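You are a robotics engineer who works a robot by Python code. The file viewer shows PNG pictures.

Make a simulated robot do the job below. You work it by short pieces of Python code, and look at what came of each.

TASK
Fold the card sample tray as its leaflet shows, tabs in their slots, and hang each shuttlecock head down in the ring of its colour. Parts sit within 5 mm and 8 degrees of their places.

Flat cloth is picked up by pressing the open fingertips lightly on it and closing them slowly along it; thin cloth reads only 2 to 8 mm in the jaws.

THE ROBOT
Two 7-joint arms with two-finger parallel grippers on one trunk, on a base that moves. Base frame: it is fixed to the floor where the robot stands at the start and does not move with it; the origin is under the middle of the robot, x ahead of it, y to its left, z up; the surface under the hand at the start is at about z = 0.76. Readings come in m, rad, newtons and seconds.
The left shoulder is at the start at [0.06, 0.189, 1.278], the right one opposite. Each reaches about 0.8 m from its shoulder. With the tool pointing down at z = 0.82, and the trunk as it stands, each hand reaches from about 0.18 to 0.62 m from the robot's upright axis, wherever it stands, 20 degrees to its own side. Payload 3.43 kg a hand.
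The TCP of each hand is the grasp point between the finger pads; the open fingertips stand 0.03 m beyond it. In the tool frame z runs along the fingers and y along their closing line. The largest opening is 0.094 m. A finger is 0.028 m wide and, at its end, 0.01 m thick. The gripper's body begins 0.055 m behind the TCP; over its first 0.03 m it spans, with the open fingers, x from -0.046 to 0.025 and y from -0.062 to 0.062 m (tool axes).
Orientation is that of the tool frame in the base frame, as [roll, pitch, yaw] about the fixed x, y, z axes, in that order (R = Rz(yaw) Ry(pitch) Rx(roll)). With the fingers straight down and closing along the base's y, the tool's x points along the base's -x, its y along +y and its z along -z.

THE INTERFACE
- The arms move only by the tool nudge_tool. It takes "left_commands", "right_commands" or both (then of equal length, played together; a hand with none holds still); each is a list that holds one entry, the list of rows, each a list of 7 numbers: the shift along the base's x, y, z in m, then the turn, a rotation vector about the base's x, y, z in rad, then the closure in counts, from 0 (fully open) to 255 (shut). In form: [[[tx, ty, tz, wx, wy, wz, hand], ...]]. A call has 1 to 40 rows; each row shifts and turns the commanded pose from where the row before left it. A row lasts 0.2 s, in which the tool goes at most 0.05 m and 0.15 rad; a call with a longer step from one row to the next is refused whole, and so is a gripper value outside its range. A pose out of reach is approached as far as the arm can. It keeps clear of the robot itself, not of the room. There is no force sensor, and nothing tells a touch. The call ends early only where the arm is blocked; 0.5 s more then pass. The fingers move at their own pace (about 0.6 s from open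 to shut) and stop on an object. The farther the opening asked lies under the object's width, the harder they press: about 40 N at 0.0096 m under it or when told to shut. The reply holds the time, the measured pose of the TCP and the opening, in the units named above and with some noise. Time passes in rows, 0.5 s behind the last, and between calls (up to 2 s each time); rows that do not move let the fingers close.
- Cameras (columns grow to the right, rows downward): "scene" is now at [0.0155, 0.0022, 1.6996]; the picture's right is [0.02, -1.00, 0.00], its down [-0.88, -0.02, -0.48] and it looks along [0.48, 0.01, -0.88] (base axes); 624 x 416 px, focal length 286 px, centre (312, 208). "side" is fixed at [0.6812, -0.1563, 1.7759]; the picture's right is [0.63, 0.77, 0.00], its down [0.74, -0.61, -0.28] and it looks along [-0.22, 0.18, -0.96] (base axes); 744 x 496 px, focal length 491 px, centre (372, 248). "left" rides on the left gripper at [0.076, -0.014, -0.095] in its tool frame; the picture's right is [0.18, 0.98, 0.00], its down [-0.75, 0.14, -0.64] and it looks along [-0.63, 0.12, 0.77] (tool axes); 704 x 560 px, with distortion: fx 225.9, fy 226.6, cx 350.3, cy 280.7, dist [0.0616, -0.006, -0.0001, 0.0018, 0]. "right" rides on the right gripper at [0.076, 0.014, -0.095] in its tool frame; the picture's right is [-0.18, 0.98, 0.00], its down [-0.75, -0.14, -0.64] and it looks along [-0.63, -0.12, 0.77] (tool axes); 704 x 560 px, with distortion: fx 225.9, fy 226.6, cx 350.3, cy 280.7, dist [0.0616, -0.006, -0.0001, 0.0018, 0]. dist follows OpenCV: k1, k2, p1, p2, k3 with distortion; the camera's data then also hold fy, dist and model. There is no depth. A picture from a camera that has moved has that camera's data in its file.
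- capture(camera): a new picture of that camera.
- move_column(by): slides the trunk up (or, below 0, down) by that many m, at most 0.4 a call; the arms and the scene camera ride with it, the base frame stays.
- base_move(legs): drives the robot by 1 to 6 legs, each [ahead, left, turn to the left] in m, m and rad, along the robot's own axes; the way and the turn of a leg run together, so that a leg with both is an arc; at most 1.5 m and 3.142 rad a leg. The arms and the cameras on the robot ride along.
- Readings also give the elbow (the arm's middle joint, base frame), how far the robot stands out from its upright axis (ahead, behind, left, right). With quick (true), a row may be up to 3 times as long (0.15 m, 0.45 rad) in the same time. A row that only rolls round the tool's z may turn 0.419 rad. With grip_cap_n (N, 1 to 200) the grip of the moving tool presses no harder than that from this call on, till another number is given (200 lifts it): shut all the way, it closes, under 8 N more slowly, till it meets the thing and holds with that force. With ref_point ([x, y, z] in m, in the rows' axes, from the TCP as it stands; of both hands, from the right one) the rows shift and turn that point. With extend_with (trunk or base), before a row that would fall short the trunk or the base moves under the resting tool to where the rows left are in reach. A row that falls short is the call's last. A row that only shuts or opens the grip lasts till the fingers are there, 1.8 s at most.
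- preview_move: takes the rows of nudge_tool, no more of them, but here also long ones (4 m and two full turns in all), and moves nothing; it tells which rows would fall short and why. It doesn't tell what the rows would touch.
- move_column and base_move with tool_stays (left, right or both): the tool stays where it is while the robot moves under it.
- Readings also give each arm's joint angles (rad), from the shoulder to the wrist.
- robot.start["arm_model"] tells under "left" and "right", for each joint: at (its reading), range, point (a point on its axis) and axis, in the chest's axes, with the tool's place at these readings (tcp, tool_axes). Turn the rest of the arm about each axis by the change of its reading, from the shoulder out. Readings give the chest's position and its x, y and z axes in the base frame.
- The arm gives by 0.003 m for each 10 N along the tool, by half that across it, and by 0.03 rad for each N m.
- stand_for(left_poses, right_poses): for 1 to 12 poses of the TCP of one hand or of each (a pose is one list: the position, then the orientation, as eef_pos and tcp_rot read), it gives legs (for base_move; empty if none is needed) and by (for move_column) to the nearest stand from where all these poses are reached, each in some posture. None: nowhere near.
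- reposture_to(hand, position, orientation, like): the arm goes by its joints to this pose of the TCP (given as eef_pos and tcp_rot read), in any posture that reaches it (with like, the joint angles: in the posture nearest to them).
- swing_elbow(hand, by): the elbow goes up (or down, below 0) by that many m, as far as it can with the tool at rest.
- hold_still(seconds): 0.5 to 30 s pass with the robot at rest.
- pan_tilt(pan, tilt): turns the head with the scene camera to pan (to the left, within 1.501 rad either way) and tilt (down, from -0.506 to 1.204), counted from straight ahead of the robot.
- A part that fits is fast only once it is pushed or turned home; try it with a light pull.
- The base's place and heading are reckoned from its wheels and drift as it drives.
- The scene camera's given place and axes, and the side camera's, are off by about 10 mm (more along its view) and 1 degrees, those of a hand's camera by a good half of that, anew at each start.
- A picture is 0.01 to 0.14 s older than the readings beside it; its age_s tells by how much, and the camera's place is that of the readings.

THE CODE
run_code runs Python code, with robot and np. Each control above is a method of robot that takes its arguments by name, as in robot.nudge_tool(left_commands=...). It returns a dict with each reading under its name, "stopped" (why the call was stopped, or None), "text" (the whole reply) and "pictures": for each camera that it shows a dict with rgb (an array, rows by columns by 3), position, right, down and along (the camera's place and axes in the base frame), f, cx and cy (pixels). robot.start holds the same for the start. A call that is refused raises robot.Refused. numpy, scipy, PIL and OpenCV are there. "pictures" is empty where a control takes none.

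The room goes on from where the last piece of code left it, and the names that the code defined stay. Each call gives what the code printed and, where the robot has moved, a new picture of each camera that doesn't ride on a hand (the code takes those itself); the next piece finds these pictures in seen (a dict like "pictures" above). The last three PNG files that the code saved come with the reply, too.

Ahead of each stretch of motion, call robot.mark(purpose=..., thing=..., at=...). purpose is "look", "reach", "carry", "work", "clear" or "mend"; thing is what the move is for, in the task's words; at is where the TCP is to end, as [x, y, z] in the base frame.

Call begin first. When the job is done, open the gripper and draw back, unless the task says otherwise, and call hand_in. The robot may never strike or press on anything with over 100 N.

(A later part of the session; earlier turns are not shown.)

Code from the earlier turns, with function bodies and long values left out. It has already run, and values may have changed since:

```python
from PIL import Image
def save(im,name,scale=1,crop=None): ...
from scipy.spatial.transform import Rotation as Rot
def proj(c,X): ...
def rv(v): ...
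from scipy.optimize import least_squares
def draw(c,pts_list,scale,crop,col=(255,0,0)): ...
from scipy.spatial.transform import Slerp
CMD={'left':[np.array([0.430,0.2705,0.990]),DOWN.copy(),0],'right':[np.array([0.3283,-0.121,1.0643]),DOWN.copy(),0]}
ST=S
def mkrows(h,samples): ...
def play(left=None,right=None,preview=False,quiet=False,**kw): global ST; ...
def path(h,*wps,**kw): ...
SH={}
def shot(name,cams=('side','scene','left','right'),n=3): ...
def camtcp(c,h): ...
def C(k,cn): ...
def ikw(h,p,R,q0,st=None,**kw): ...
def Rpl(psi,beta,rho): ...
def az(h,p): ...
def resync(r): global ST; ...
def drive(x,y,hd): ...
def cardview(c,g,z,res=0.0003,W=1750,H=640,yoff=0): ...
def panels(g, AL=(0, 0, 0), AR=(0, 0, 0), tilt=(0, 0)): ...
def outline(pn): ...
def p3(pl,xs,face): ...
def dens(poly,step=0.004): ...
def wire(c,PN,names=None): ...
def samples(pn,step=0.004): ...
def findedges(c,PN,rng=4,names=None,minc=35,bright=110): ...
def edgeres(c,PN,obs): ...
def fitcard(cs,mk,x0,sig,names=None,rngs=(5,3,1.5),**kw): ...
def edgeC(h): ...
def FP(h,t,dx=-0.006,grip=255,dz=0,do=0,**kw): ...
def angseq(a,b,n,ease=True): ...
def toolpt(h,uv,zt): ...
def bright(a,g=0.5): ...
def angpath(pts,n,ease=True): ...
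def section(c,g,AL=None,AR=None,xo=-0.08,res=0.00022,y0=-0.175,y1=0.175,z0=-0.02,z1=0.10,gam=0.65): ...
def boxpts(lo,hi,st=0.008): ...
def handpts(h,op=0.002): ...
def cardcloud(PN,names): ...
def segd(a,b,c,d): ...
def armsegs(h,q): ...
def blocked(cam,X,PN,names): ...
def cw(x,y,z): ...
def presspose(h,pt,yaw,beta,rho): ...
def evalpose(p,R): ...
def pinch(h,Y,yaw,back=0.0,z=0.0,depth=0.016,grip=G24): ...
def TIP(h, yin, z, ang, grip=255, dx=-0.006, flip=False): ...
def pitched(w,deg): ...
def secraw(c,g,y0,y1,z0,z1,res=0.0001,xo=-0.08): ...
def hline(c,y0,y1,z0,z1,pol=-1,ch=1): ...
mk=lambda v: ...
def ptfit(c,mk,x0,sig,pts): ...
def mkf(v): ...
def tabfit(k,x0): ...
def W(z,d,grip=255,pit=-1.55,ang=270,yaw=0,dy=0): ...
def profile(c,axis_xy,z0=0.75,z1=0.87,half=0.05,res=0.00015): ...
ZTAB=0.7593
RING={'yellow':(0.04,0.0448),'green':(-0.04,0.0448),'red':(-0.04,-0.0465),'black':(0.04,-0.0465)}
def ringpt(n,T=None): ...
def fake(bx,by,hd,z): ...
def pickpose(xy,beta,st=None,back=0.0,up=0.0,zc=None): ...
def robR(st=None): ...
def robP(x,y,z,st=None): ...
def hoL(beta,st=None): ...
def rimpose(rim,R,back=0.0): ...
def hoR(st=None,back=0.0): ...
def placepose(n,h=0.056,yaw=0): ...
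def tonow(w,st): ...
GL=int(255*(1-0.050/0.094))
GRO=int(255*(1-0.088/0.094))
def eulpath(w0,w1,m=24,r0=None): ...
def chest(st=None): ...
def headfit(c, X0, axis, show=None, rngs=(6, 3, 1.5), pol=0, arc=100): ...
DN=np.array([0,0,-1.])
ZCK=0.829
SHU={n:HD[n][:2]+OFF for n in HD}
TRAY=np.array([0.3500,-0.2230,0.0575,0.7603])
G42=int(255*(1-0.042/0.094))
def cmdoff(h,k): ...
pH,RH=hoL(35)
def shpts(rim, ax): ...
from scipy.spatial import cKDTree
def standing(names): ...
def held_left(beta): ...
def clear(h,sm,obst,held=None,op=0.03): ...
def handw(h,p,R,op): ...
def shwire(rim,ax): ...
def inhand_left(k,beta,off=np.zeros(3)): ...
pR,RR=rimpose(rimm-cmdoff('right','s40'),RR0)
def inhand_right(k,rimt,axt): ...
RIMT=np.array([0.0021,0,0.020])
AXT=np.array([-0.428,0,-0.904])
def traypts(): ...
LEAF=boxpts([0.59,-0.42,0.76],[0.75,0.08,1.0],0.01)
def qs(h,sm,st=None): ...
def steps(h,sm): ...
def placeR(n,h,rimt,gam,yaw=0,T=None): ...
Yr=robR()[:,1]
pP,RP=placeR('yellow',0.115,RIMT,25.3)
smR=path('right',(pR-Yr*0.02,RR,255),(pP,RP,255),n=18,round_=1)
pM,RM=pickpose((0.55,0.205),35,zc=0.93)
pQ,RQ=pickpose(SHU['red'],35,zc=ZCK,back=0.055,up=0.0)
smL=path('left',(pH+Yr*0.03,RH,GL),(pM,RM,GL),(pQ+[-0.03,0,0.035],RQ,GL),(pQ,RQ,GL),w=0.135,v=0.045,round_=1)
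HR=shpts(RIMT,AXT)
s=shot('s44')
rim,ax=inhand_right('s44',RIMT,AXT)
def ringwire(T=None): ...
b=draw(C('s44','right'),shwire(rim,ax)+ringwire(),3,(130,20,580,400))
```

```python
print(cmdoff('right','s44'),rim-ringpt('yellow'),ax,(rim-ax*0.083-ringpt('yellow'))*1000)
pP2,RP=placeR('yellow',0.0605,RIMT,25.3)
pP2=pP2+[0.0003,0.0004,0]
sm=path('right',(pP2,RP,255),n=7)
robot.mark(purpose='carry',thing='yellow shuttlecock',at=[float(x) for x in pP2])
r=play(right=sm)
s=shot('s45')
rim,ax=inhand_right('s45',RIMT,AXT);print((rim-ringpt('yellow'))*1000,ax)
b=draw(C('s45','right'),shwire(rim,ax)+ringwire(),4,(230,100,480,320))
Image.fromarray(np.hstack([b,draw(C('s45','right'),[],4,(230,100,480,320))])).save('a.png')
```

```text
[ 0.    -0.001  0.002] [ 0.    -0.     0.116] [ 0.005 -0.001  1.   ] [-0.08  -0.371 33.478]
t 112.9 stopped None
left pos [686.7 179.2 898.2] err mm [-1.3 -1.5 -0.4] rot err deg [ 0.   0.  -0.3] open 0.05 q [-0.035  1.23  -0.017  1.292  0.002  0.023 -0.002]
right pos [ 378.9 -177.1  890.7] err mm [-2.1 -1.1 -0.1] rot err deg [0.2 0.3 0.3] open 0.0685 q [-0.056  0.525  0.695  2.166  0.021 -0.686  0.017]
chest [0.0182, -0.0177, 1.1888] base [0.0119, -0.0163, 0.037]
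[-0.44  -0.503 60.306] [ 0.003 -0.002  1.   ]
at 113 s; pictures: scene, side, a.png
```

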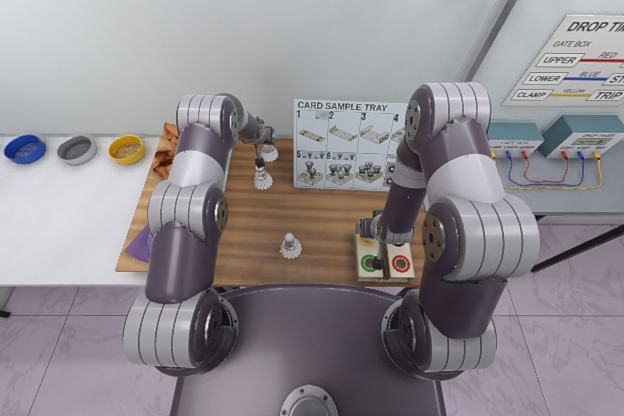

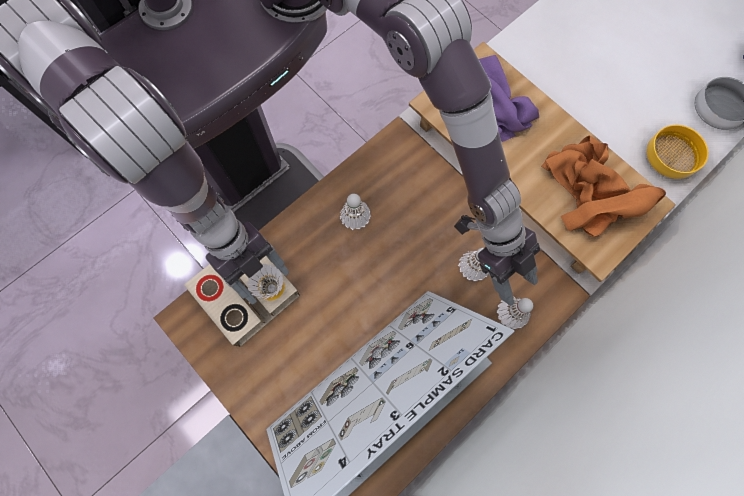

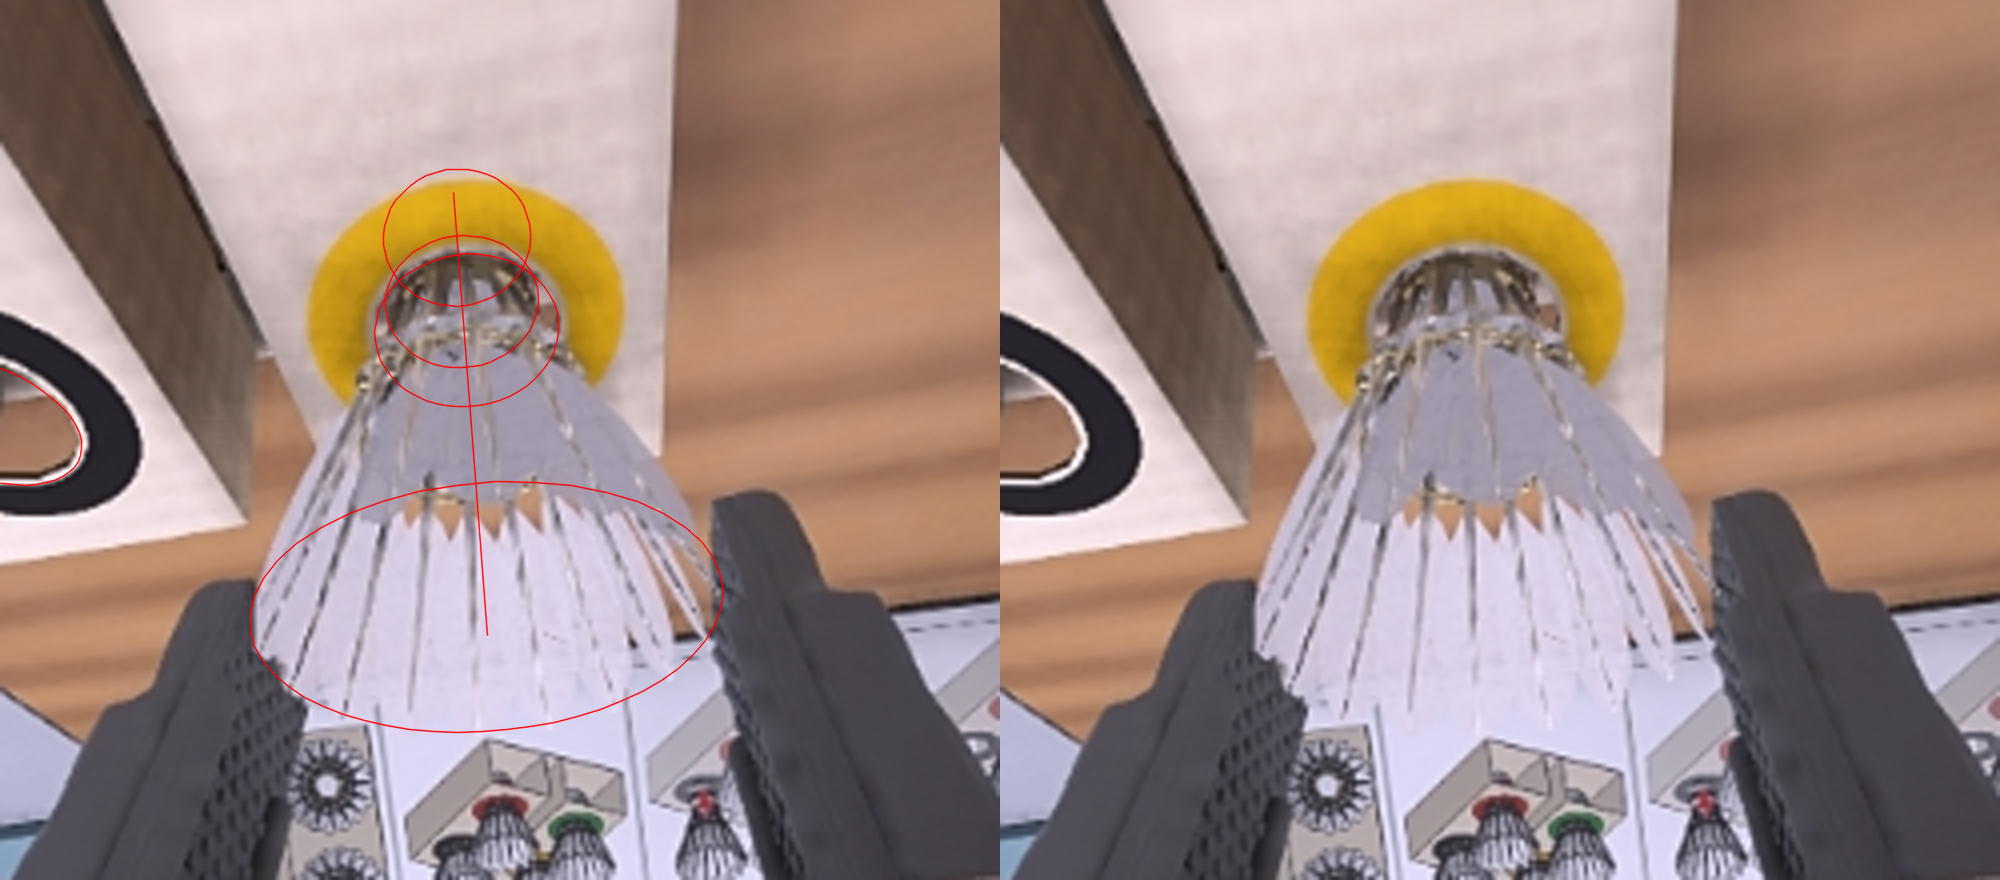

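```python
G80=int(255*(1-0.080/0.094))
pP3=pP2+[0.0005,0.0003,-0.0025]
robot.mark(purpose='clear',thing='yellow shuttlecock',at=[float(x) for x in pP3])
r=play(right=[(pP3,RP,255),(pP3,RP,255),(pP3,RP,G80)])
s=shot('s46')
rim,ax=inhand_right('s46',RIMT,AXT);print((rim-ringpt('yellow'))*1000,ax)
b=draw(C('s46','right'),shwire(rim,ax)+ringwire(),4,(230,100,480,320))
Image.fromarray(np.hstack([b,draw(C('s46','right'),[],4,(230,100,480,320))])).save('a.png');save(s['side']['rgb'],'b.png',7,(180,230,320,350))
```

```text
t 113.7 stopped None
left pos [686.7 179.2 898. ] err mm [-1.3 -1.5 -0.6] rot err deg [ 0.   0.  -0.3] open 0.05 q [-0.035  1.232 -0.017  1.29   0.002  0.024  0.   ]
right pos [ 380.4 -177.3  888.5] err mm [-1.1 -1.6  0.2] rot err deg [0.1 0.3 0.3] open 0.0805 q [-0.056  0.536  0.696  2.157  0.019 -0.686  0.017]
chest [0.018, -0.0177, 1.1888] base [0.0119, -0.0163, 0.037]
[-0.91   0.067 58.07 ] [ 0.004 -0.002  1.   ]
at 114 s; pictures: scene, side, a.png, b.png
```

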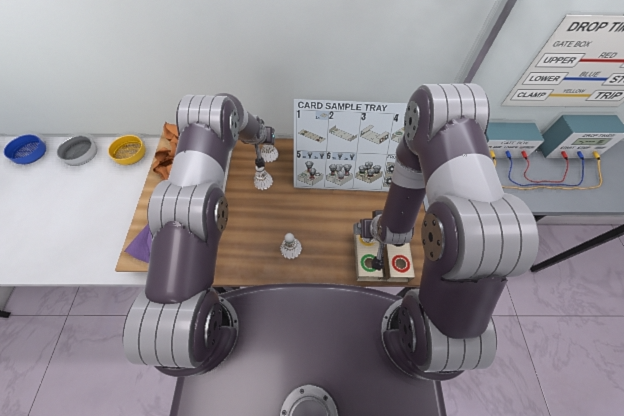

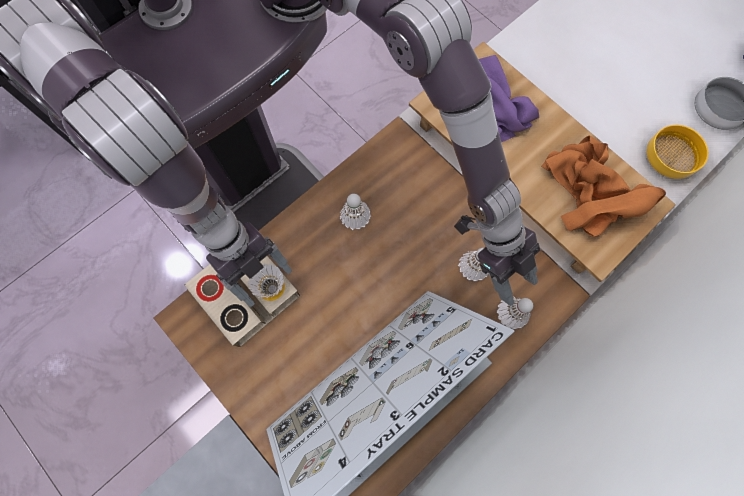

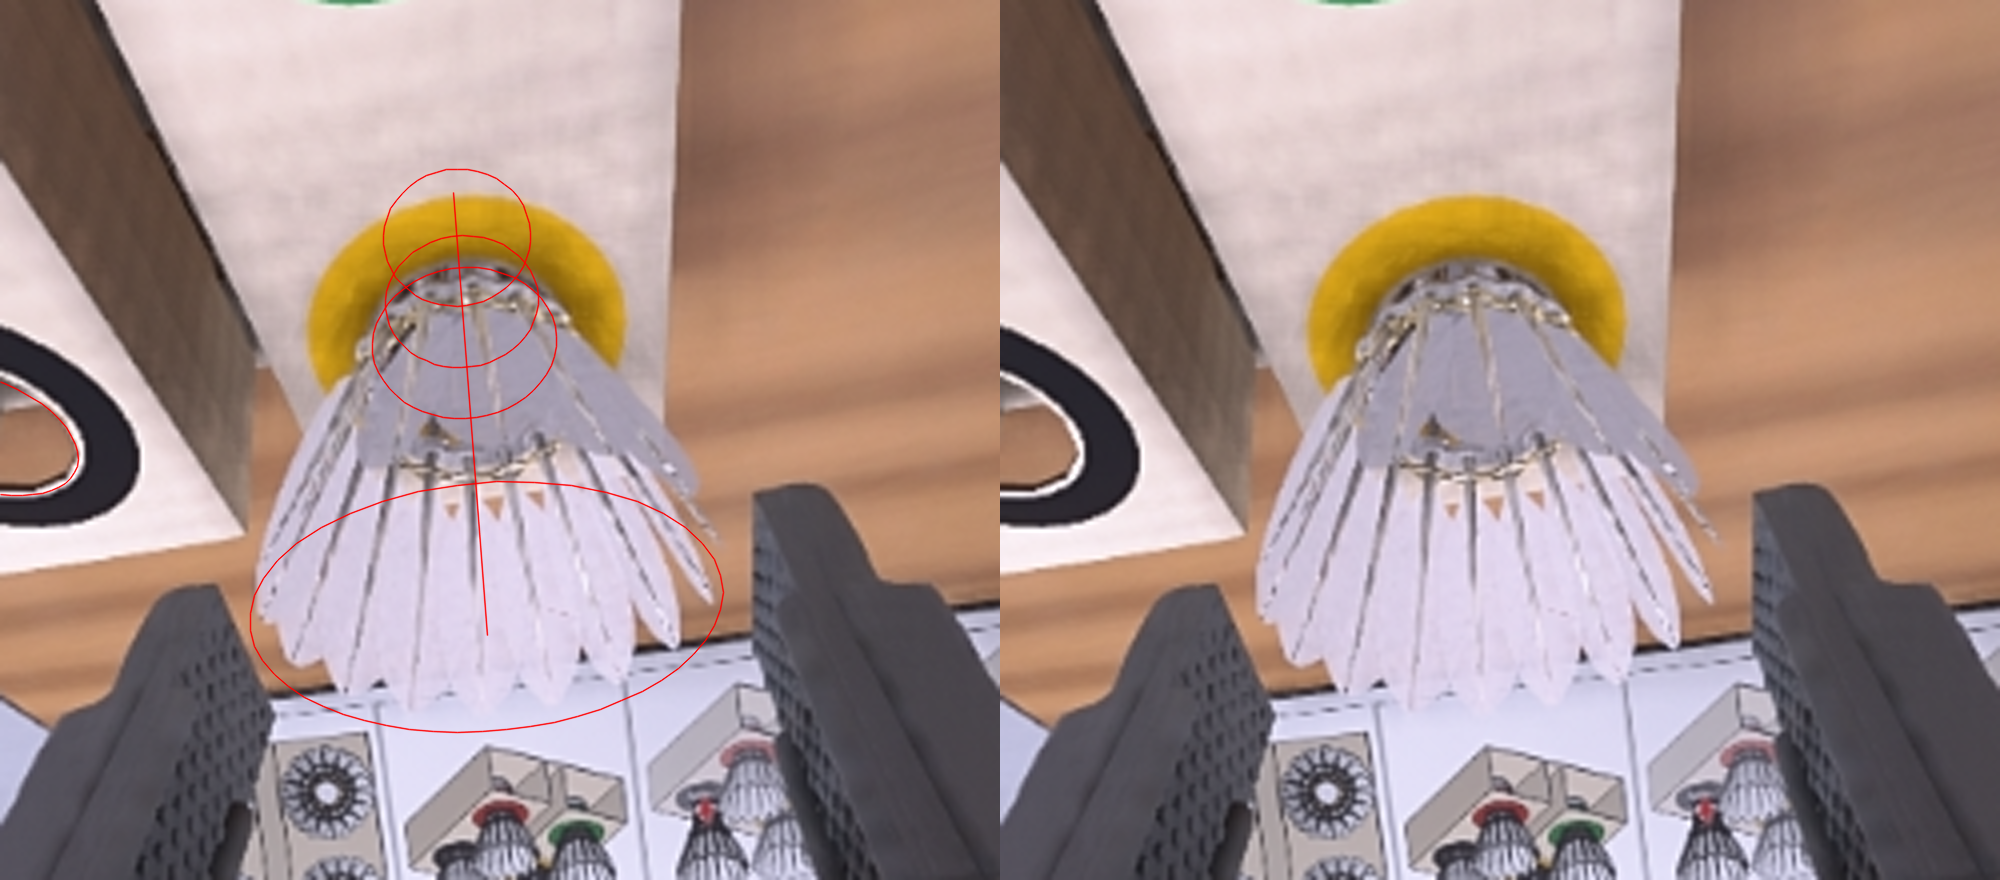

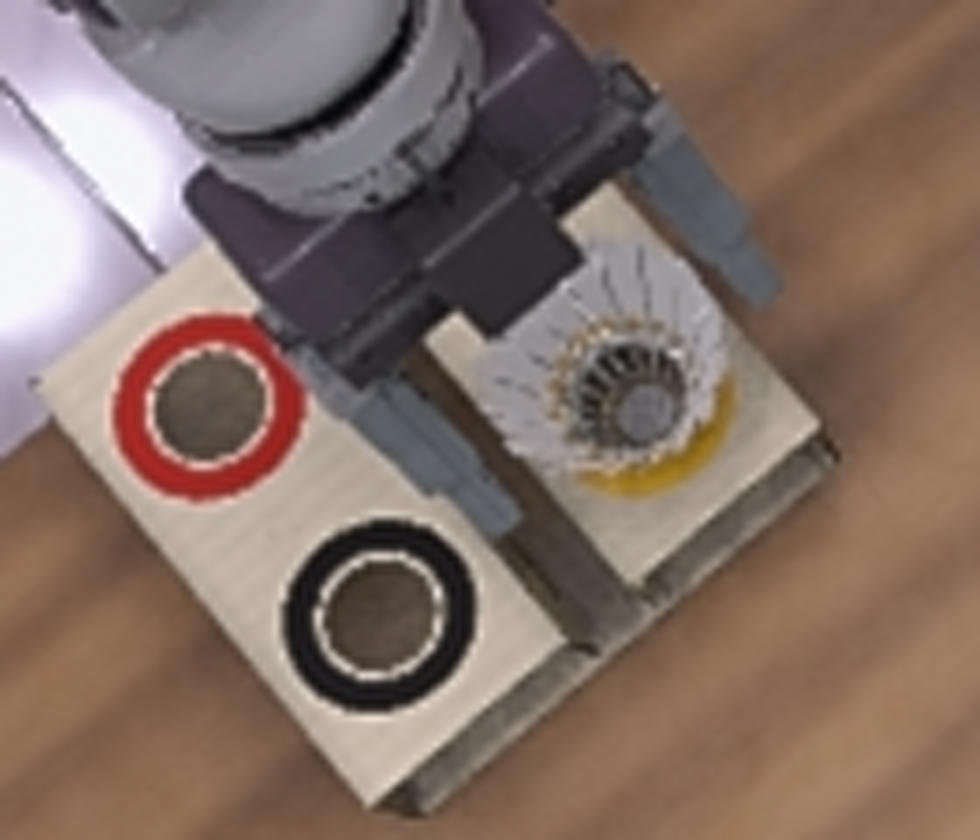

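```python
def tipfit(c,uv,hole,Rt=0.033,h0=0.053,free=False):
    uv=np.array(uv,float);n=len(uv);best=None
    def model(v,sg):
        rim=v[:3];ax=rim-hole;ax=ax/np.linalg.norm(ax);e1=np.cross(ax,[0,1,0]);e1/=np.linalg.norm(e1);e2=np.cross(ax,e1)
        t=v[3]+sg*np.arange(n)*np.pi/8;return rim+(v[4] if free else Rt)*(np.cos(t)[:,None]*e1+np.sin(t)[:,None]*e2),ax
    for sg in (1,-1):
        for ph in np.arange(0,6.28,0.8):
            z=least_squares(lambda v:np.r_[(proj(c,model(v,sg)[0])-uv).ravel(),(v[4]-Rt)/0.01],np.r_[hole+[0,0,h0],ph,Rt],x_scale=[.001]*3+[.02,.001])
            if best is None or z.cost<best[0].cost: best=(z,sg)
    z,sg=best;ax=model(z.x,sg)[1]
    return (z.x[:3]-hole)*1000,np.degrees(np.arccos(ax[2])),np.sqrt(2*z.cost/n),z.x[4]
u=(np.array([(265,615),(300,665),(345,695),(412,712),(482,716),(552,705),(623,682),(678,647),(712,602),(718,540),(697,497)])+0.5)/4-0.5+[230,100]
for Rt in (0.0325,0.033,0.034): print(Rt,tipfit(C('s46','right'),u,ringpt('yellow'),Rt))
u=(np.array([(290,697),(345,720),(412,735),(482,738),(552,728),(623,712),(673,680),(712,645)])+0.5)/4-0.5+[230,100]
for Rt in (0.0325,0.033,0.034): print(Rt,tipfit(C('s45','right'),u,ringpt('yellow'),Rt))
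for k in ['s44','s45','s46']:
    c=C(k,'left');X,n_,e=headfit(c,np.array([*SHU['red'],0.844]),DN,arc=100);tp,tR=camtcp(SH[k]['left'],'left')
    d=X-c['position'];X2=c['position']+d*(0.8423-c['position'][2])/d[2]
    print(k,X*1000,n_,e,X2*1000,tR.T@(X-tp)*1000,cmdoff('left',k)*1000)
a=draw(C('s46','left'),shwire(np.array([*SHU['red'],ZTAB]),DN),6,(280,80,420,260));Image.fromarray(a).save('a.png')
```

```text
0.0325 (array([-3.217,  2.037, 55.02 ]), np.float64(3.9586823852731583), np.float64(1.054922011888406), np.float64(0.0325))
0.033 (array([-2.403,  1.863, 54.593]), np.float64(3.187773996936096), np.float64(0.9373447693067856), np.float64(0.033))
0.034 (array([-0.894,  1.486, 53.807]), np.float64(1.8464022206513968), np.float64(1.1328896552868122), np.float64(0.034))
0.0325 (array([-0.513, -0.146, 62.469]), np.float64(0.4891237544098238), np.float64(1.062421708246352), np.float64(0.0325))
0.033 (array([ 0.539, -0.422, 62.132]), np.float64(0.6311680609164101), np.float64(0.8316669180037264), np.float64(0.033))
0.034 (array([ 2.494, -1.043, 61.525]), np.float64(2.5157359350908406), np.float64(0.5156408041299694), np.float64(0.034))
s44 [729.53  179.587 845.392] 31 0.049405599075479756 [735.253 179.992 842.3  ] [-6.063  0.024 67.98 ] [-2.35  -1.477 -0.955]
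s45 [737.036 180.208 842.122] 29 0.08312668456609236 [736.702 180.185 842.3  ] [-10.105   0.113  74.476] [-2.051 -1.074 -1.373]
s46 [735.142 180.038 842.838] 29 0.037281264995210055 [736.154 180.108 842.3  ] [-9.07  -0.04  72.643] [-2.049 -1.073 -1.566]
at 114 s; pictures: a.png
```

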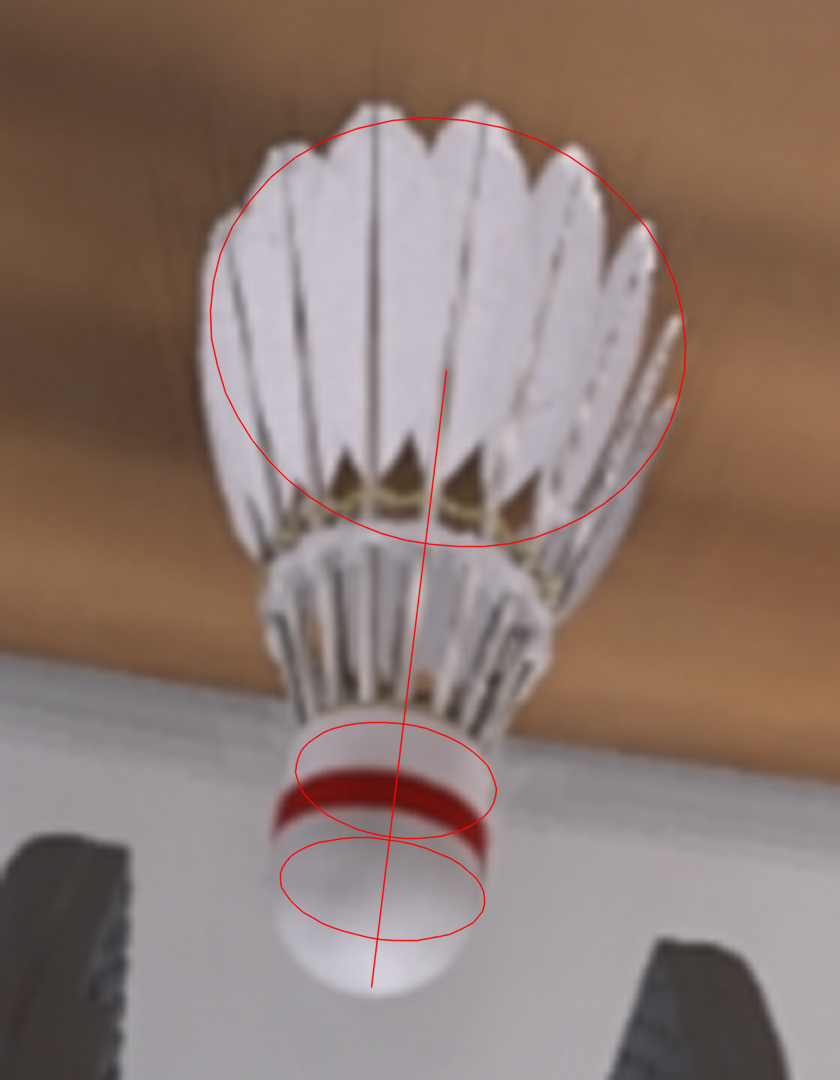

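```python
SHU['red']=np.array([0.7362,0.1801])
def hung(names): return np.vstack([shpts(ringpt(n)+[0,0,0.053],[0,0,1]) for n in names])
for g in (10,15,20,25):
    GAM=g
    pw,Rw=hoR(back=0.05);ph_,Rh_=hoR()
    q0=SH['s41']['st']['right_joint angles']
    pp,Rp=placeR('red',0.115,RIMT,g);pg,Rg=placeR('green',0.135,RIMT,g)
    print(g,np.round(ikw('right',ph_,Rh_,q0)[0],2),[ (np.round(z[0],2),round(z[1],4)) for z in [ikw('right',pp,Rp,ST['right_joint angles']),ikw('right',pg,Rg,ST['right_joint angles'])]])
GAM=10
pw,Rw=hoR(back=0.05)
smR=path('right',(pP3+[0,0,0.035],RP,G80),(pP3+[0.005,0.01,0.075],Slerp([0,1],Rot.from_matrix([RP,Rw]))(0.35).as_matrix(),GRO),(pw,Rw,GRO),w=0.135,v=0.03,round_=1)
print(len(smR),steps('right',smR),clear('right',smR,np.vstack([hung(['yellow']),standing(['green'])]),op=0.084))
pK=pQ+RQ[:,2]*0.0555
smL=path('left',(pK,RQ,G42),n=6)
print(clear('left',smL,standing(['black']),op=0.045))
play(left=smL,right=smR,preview=True)
```

```text
10 [ 0.23  1.11  0.32  1.85 -1.62 -1.56  1.43] [(array([ 0.39,  0.33,  0.51,  2.39, -0.27, -0.25, -0.13]), np.float64(0.0)), (array([-0.07,  0.23,  0.5 ,  2.47,  0.05, -0.22,  0.01]), np.float64(0.0))]
15 [ 0.23  1.1   0.35  1.9  -1.54 -1.58  1.36] [(array([ 0.43,  0.31,  0.56,  2.42, -0.29, -0.4 , -0.17]), np.float64(0.0)), (array([-0.08,  0.22,  0.54,  2.51,  0.05, -0.38,  0.02]), np.float64(0.0))]
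20 [ 0.22  1.09  0.38  1.95 -1.45 -1.6   1.3 ] [(array([ 0.48,  0.3 ,  0.61,  2.44, -0.31, -0.55, -0.2 ]), np.float64(0.0)), (array([-0.09,  0.21,  0.59,  2.55,  0.05, -0.55,  0.03]), np.float64(0.0))]
25 [ 0.21  1.08  0.42  1.99 -1.35 -1.65  1.24] [(array([ 0.53,  0.31,  0.68,  2.45, -0.35, -0.7 , -0.24]), np.float64(0.0)), (array([-0.1 ,  0.18,  0.69,  2.55,  0.05, -0.71,  0.03]), np.float64(0.0))]
15 (np.float64(0.016), np.float64(0.132)) [ 9. 22. 30. 33. 38. 44. 49. 48. 43. 44. 47. 48. 50. 50. 50.]
[71. 64. 51. 38. 28. 23.]
PREVIEW 15 every row is in reach
at 114 s; pictures: scene, side
```

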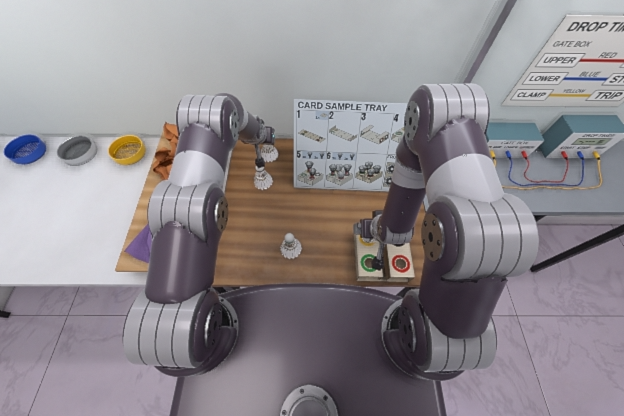

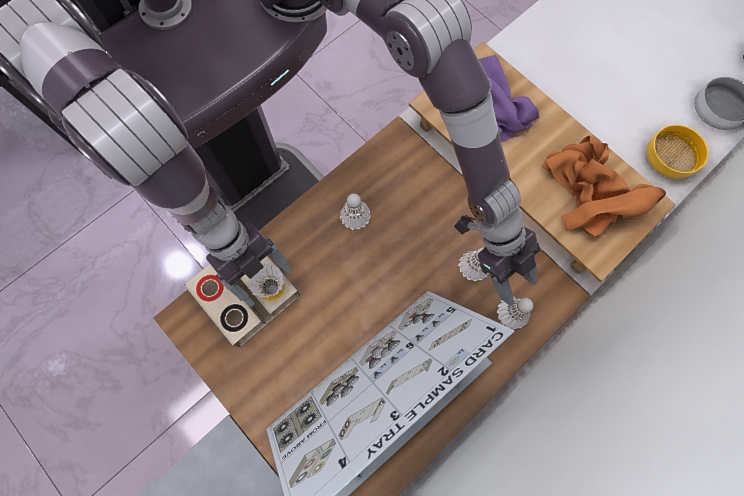

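```python
robot.mark(purpose='reach',thing='red shuttlecock',at=[float(x) for x in pK])
r=play(left=smL,right=smR)
s=shot('s47')
def headtool(k,n):
    c=C(k,'left');X,n_,e=headfit(c,np.array([*SHU[n],0.8423]),DN,arc=100);tp,tR=camtcp(SH[k]['left'],'left')
    d=X-c['position'];X2=c['position']+d*(0.8423-c['position'][2])/d[2]
    print(k,X*1000,n_,round(e,2),X2*1000,'tool',tR.T@(X-tp)*1000,tR.T@(X2-tp)*1000,'off',cmdoff('left',k)*1000);return X,X2
headtool('s47','red')
save(s['left']['rgb'],'a.png',3,(230,60,480,360));save(s['side']['rgb'],'b.png',7,(180,230,320,350))
```

```text
t 117.2 stopped None
left pos [720.2 178.5 853.6] err mm [ 0.4 -2.5  0.4] rot err deg [ 0.   0.2 -0.1] open 0.0418 q [-0.033  1.489 -0.084  0.97   0.002  0.155 -0.002]
right pos [ 407.3 -107.   973.4] err mm [-1.6 -1.  -1.6] rot err deg [ 0.  -0.1  0.2] open 0.0874 q [ 0.389  1.161  0.225  1.857 -1.787 -1.55   1.471]
chest [0.0185, -0.0181, 1.1888] base [0.0119, -0.0163, 0.037]
s47 [732.387 180.154 843.571] 33 0.18 [736.299 180.48  842.3  ] tool [-5.204 -0.397 14.256] [-7.687 -0.105 17.538] off [ 0.116 -0.599 -0.883]
at 117 s; pictures: scene, side, a.png, b.png
```

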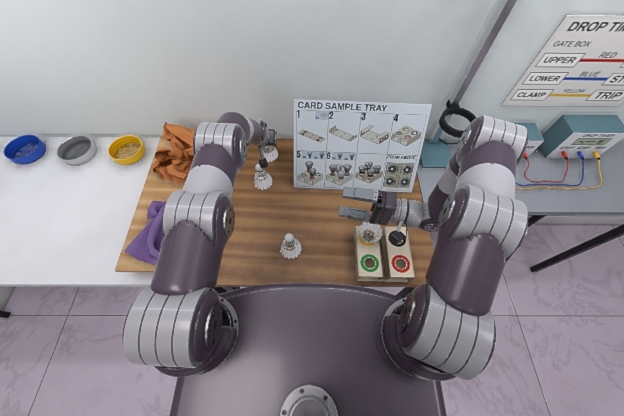

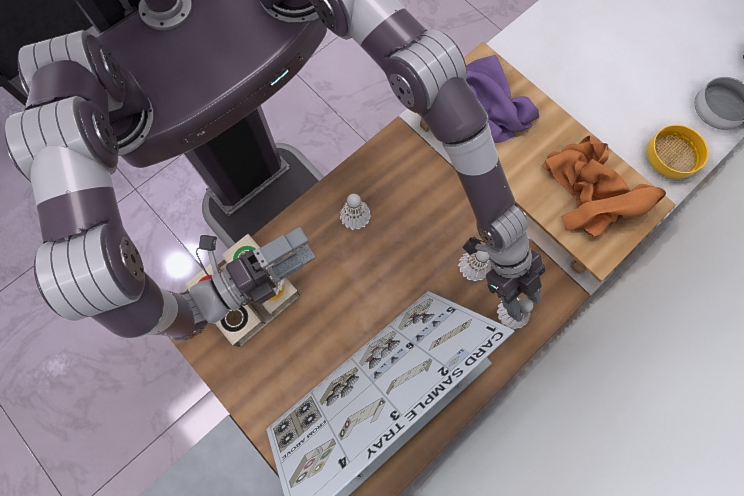

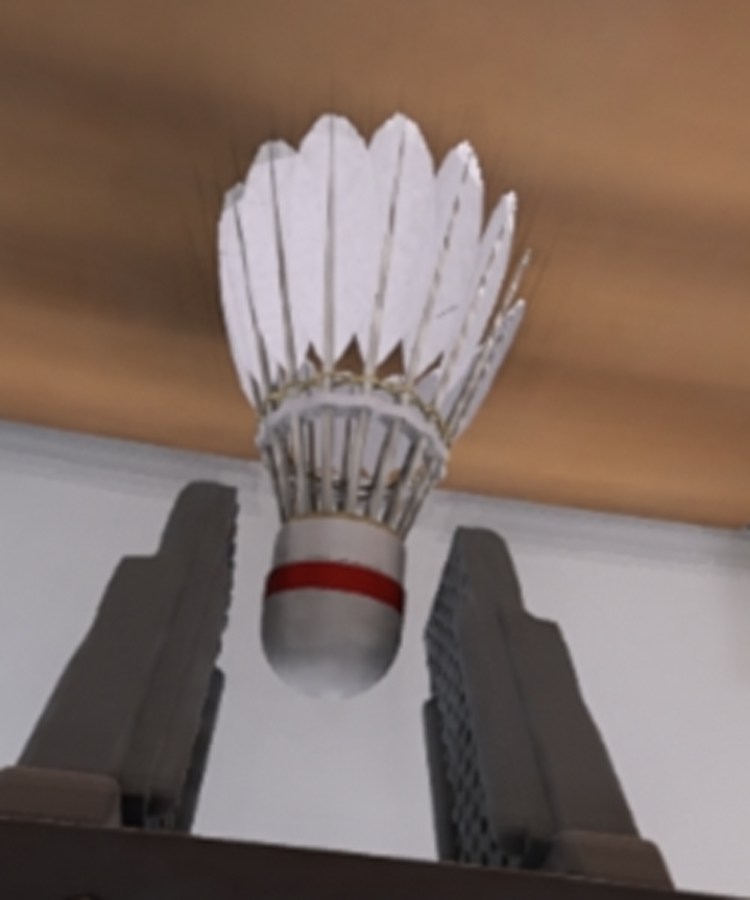

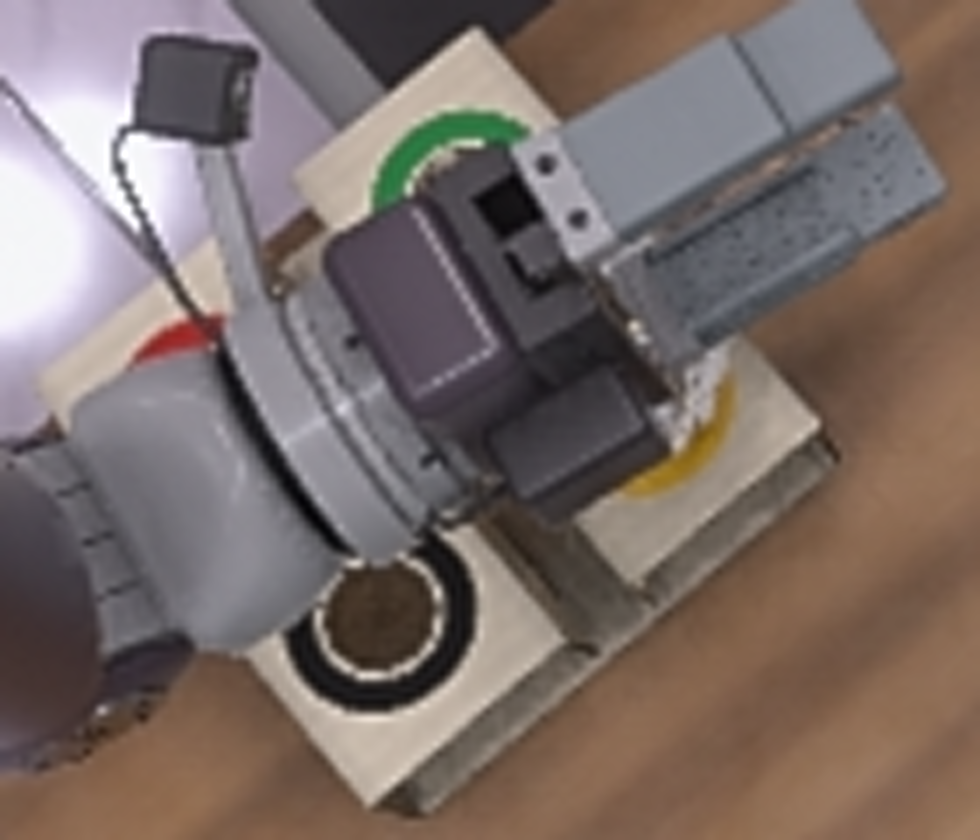

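```python
pH,RH=hoL(35)
pA,RA=pickpose((0.71,0.181),35,zc=ZCK+0.125)
pB,RB=pickpose((0.56,0.19),35,zc=ZCK+0.14)
smC=path('left',(pK+[0,0,0.05],RQ,255),(pA,RA,255),(pB,RB,255),(pH,RH,255),w=0.135,v=0.04,round_=1)
print(len(smC),steps('left',smC));print(qs('left',smC)[:12])
print(clear('left',smC,standing(['green','black']),held_left(35)))
print(clear('left',smC,LEAF,held_left(35)))
print(clear('left',smC,handw('right',*CMD['right'][:2],0.088),held_left(35)))
play(left=smC,preview=True)
r=play(left=[(pK,RQ,255)],grip_cap_n=10)
```

```text
21 (np.float64(0.039), np.float64(0.131))
[[-0.03  1.45 -0.09  1.01  0.01  0.16 -0.01]
 [-0.03  1.36 -0.08  1.09  0.01  0.16 -0.01]
 [-0.03  1.24 -0.07  1.21  0.01  0.16 -0.01]
 [-0.03  1.11 -0.06  1.35  0.01  0.13 -0.02]
 [-0.02  0.98 -0.01  1.51  0.01  0.05 -0.02]
 [-0.02  0.86  0.04  1.68 -0.   -0.05  0.  ]
 [-0.01  0.75  0.1   1.84 -0.   -0.15  0.  ]
 [-0.02  0.67  0.14  1.96  0.02 -0.24 -0.01]
 [ 0.02  0.65  0.11  2.07 -0.35 -0.32  0.38]
 [ 0.05  0.66  0.1   2.13 -0.6  -0.43  0.65]
 [ 0.09  0.67  0.1   2.18 -0.74 -0.55  0.81]
 [ 0.12  0.68  0.12  2.21 -0.84 -0.68  0.91]]
[ 38.  62.  68.  57.  45.  36.  47.  43.  51.  64.  81. 101. 114. 105.  99.  99. 103.  97.  83.  74.  71.]
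[ 45.  45.  45.  46.  48.  53.  70.  75.  64.  51.  45.  47.  57.  70.  82.  95. 107. 120. 132. 141. 147.]
[263. 263. 262. 251. 240. 231. 225. 215. 211. 203. 192. 167. 144. 122. 103.  88.  76.  63.  50.  40.  35.]
PREVIEW 21 every row is in reach
t 118.5 stopped None
left pos [720.3 178.  853.3] err mm [ 0.5 -3.   0.1] rot err deg [ 0.1 -0.1 -0.1] open 0.0274 q [-0.035  1.489 -0.082  0.969 -0.01   0.154  0.012]
right pos [ 408.8 -107.5  974.3] err mm [-0.1 -1.5 -0.7] rot err deg [ 0.  -0.1  0.2] open 0.0874 q [ 0.386  1.159  0.225  1.859 -1.784 -1.55   1.47 ]
chest [0.0186, -0.0182, 1.1888] base [0.0119, -0.0163, 0.037]
at 119 s; pictures: scene, side
```

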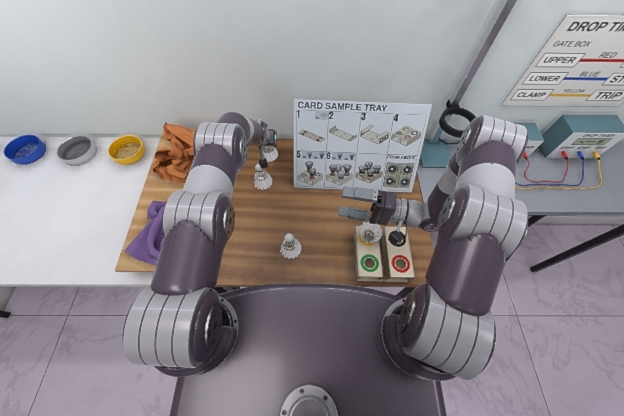

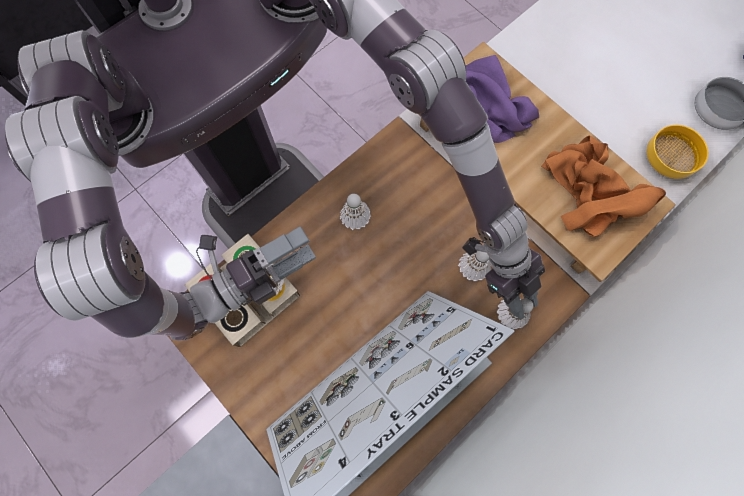

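```python
robot.mark(purpose='carry',thing='red shuttlecock',at=[float(x) for x in pH])
r=play(left=smC)
s=shot('s48')
rim,ax=inhand_left('s48',35);print(rim,ax)
a=draw(C('s48','left'),shwire(rim,ax),4,(270,80,440,320));b=draw(C('s48','right'),shwire(rim,ax),6,(270,90,430,250))
Image.fromarray(np.hstack([a,b])).save('a.png')
```

```text
t 123.1 stopped None
left pos [387.2  50.6 976.3] err mm [-1.5 -1.5  1.3] rot err deg [0.2 0.1 0.1] open 0.0273 q [ 0.155  1.11   0.463  2.087 -1.166 -1.789  1.098]
right pos [ 408.7 -107.7  974.4] err mm [-0.2 -1.7 -0.6] rot err deg [ 0.  -0.1  0.2] open 0.0874 q [ 0.387  1.148  0.271  1.819 -1.785 -1.55   1.475]
chest [0.0175, -0.0182, 1.1924] base [0.0119, -0.0163, 0.037]
[ 0.408 -0.042  0.975] [ 0.045 -0.999 -0.002]
at 123 s; pictures: scene, side, a.png
```

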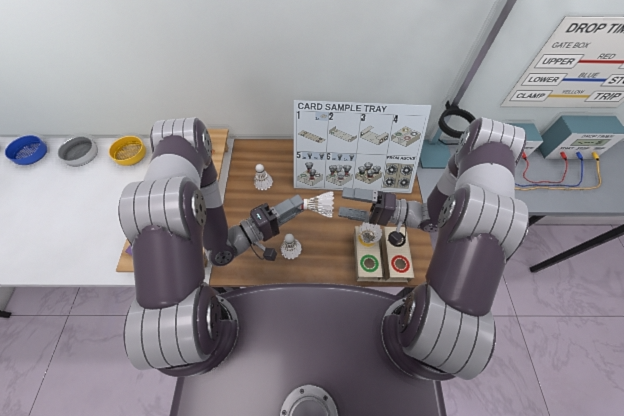

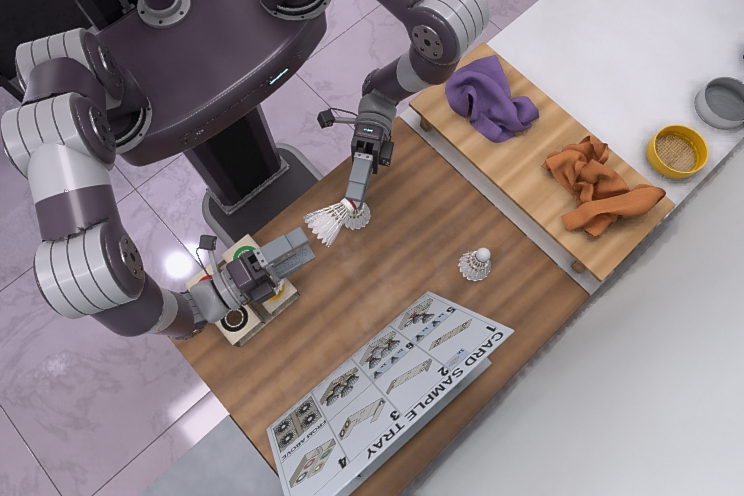

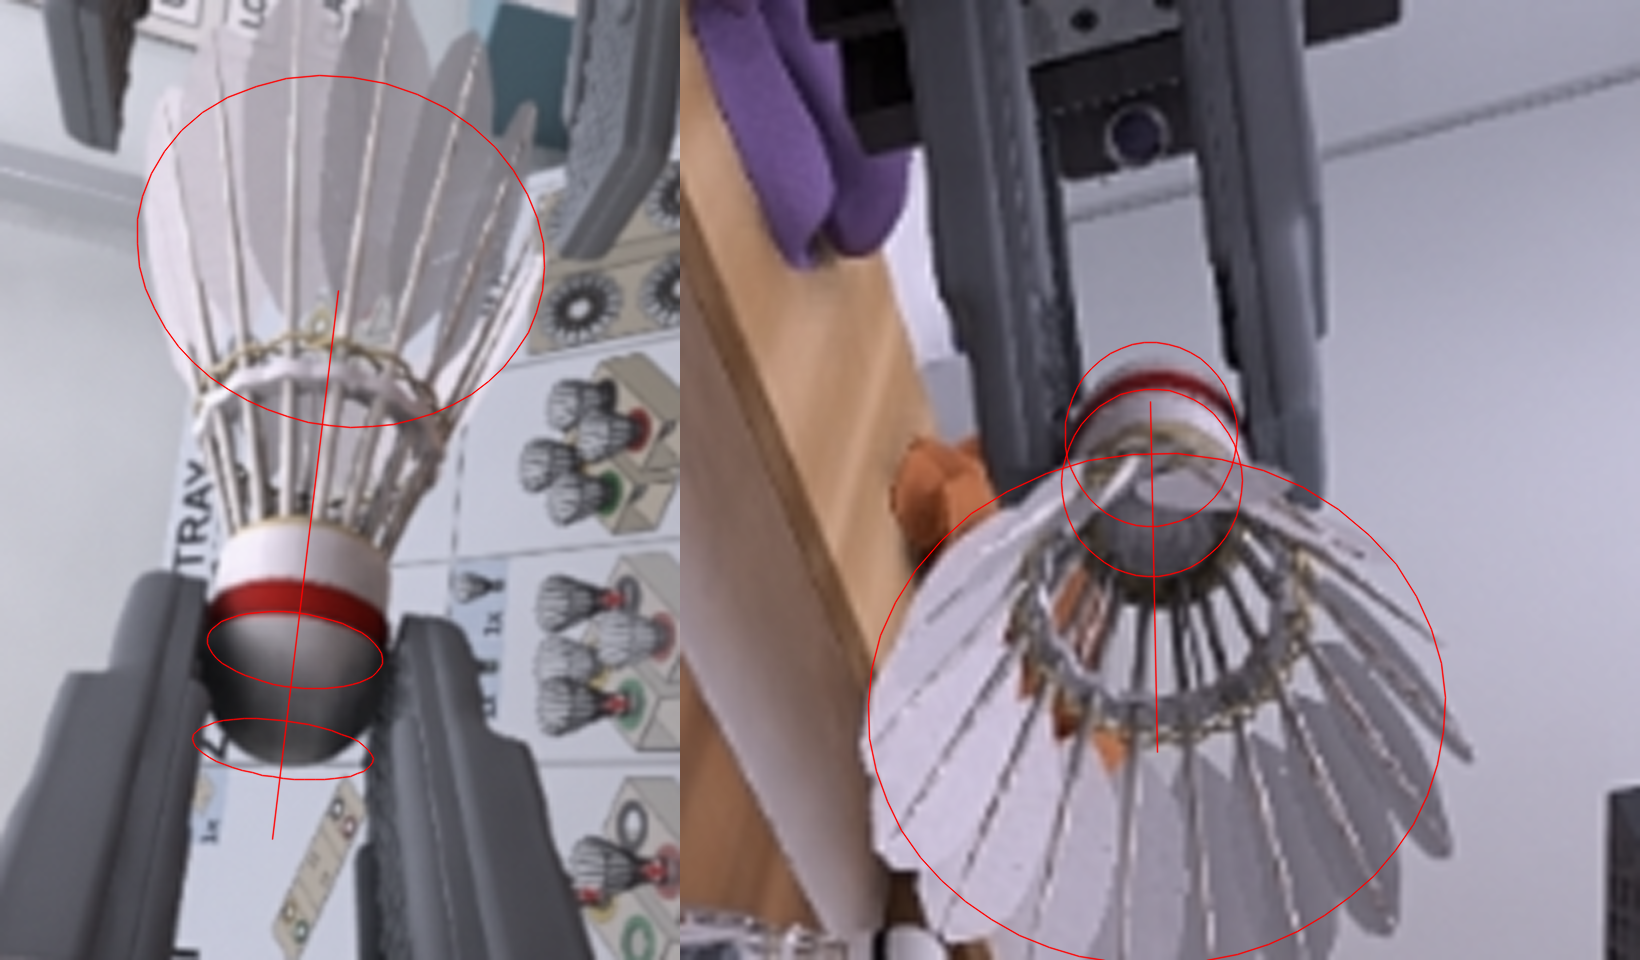

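```python
print([round(x[2]) for x in smC[:5]])
s=shot('s49',cams=('left','right','side'),n=4)
rim,ax=inhand_left('s49',35);rim2=rim+ax*0.016
a=draw(C('s49','left'),shwire(rim2,ax),5,(270,50,440,300));b=draw(C('s49','right'),shwire(rim2,ax),7,(280,125,410,275))
b=np.vstack([b,np.zeros((a.shape[0]-b.shape[0],b.shape[1],3),np.uint8)])
Image.fromarray(np.hstack([a,b])).save('a.png')
save(s['side']['rgb'],'b.png',8,(270,160,390,270))
```

```text
[172, 239, 255, 255, 255]
at 123 s; pictures: a.png, b.png
```

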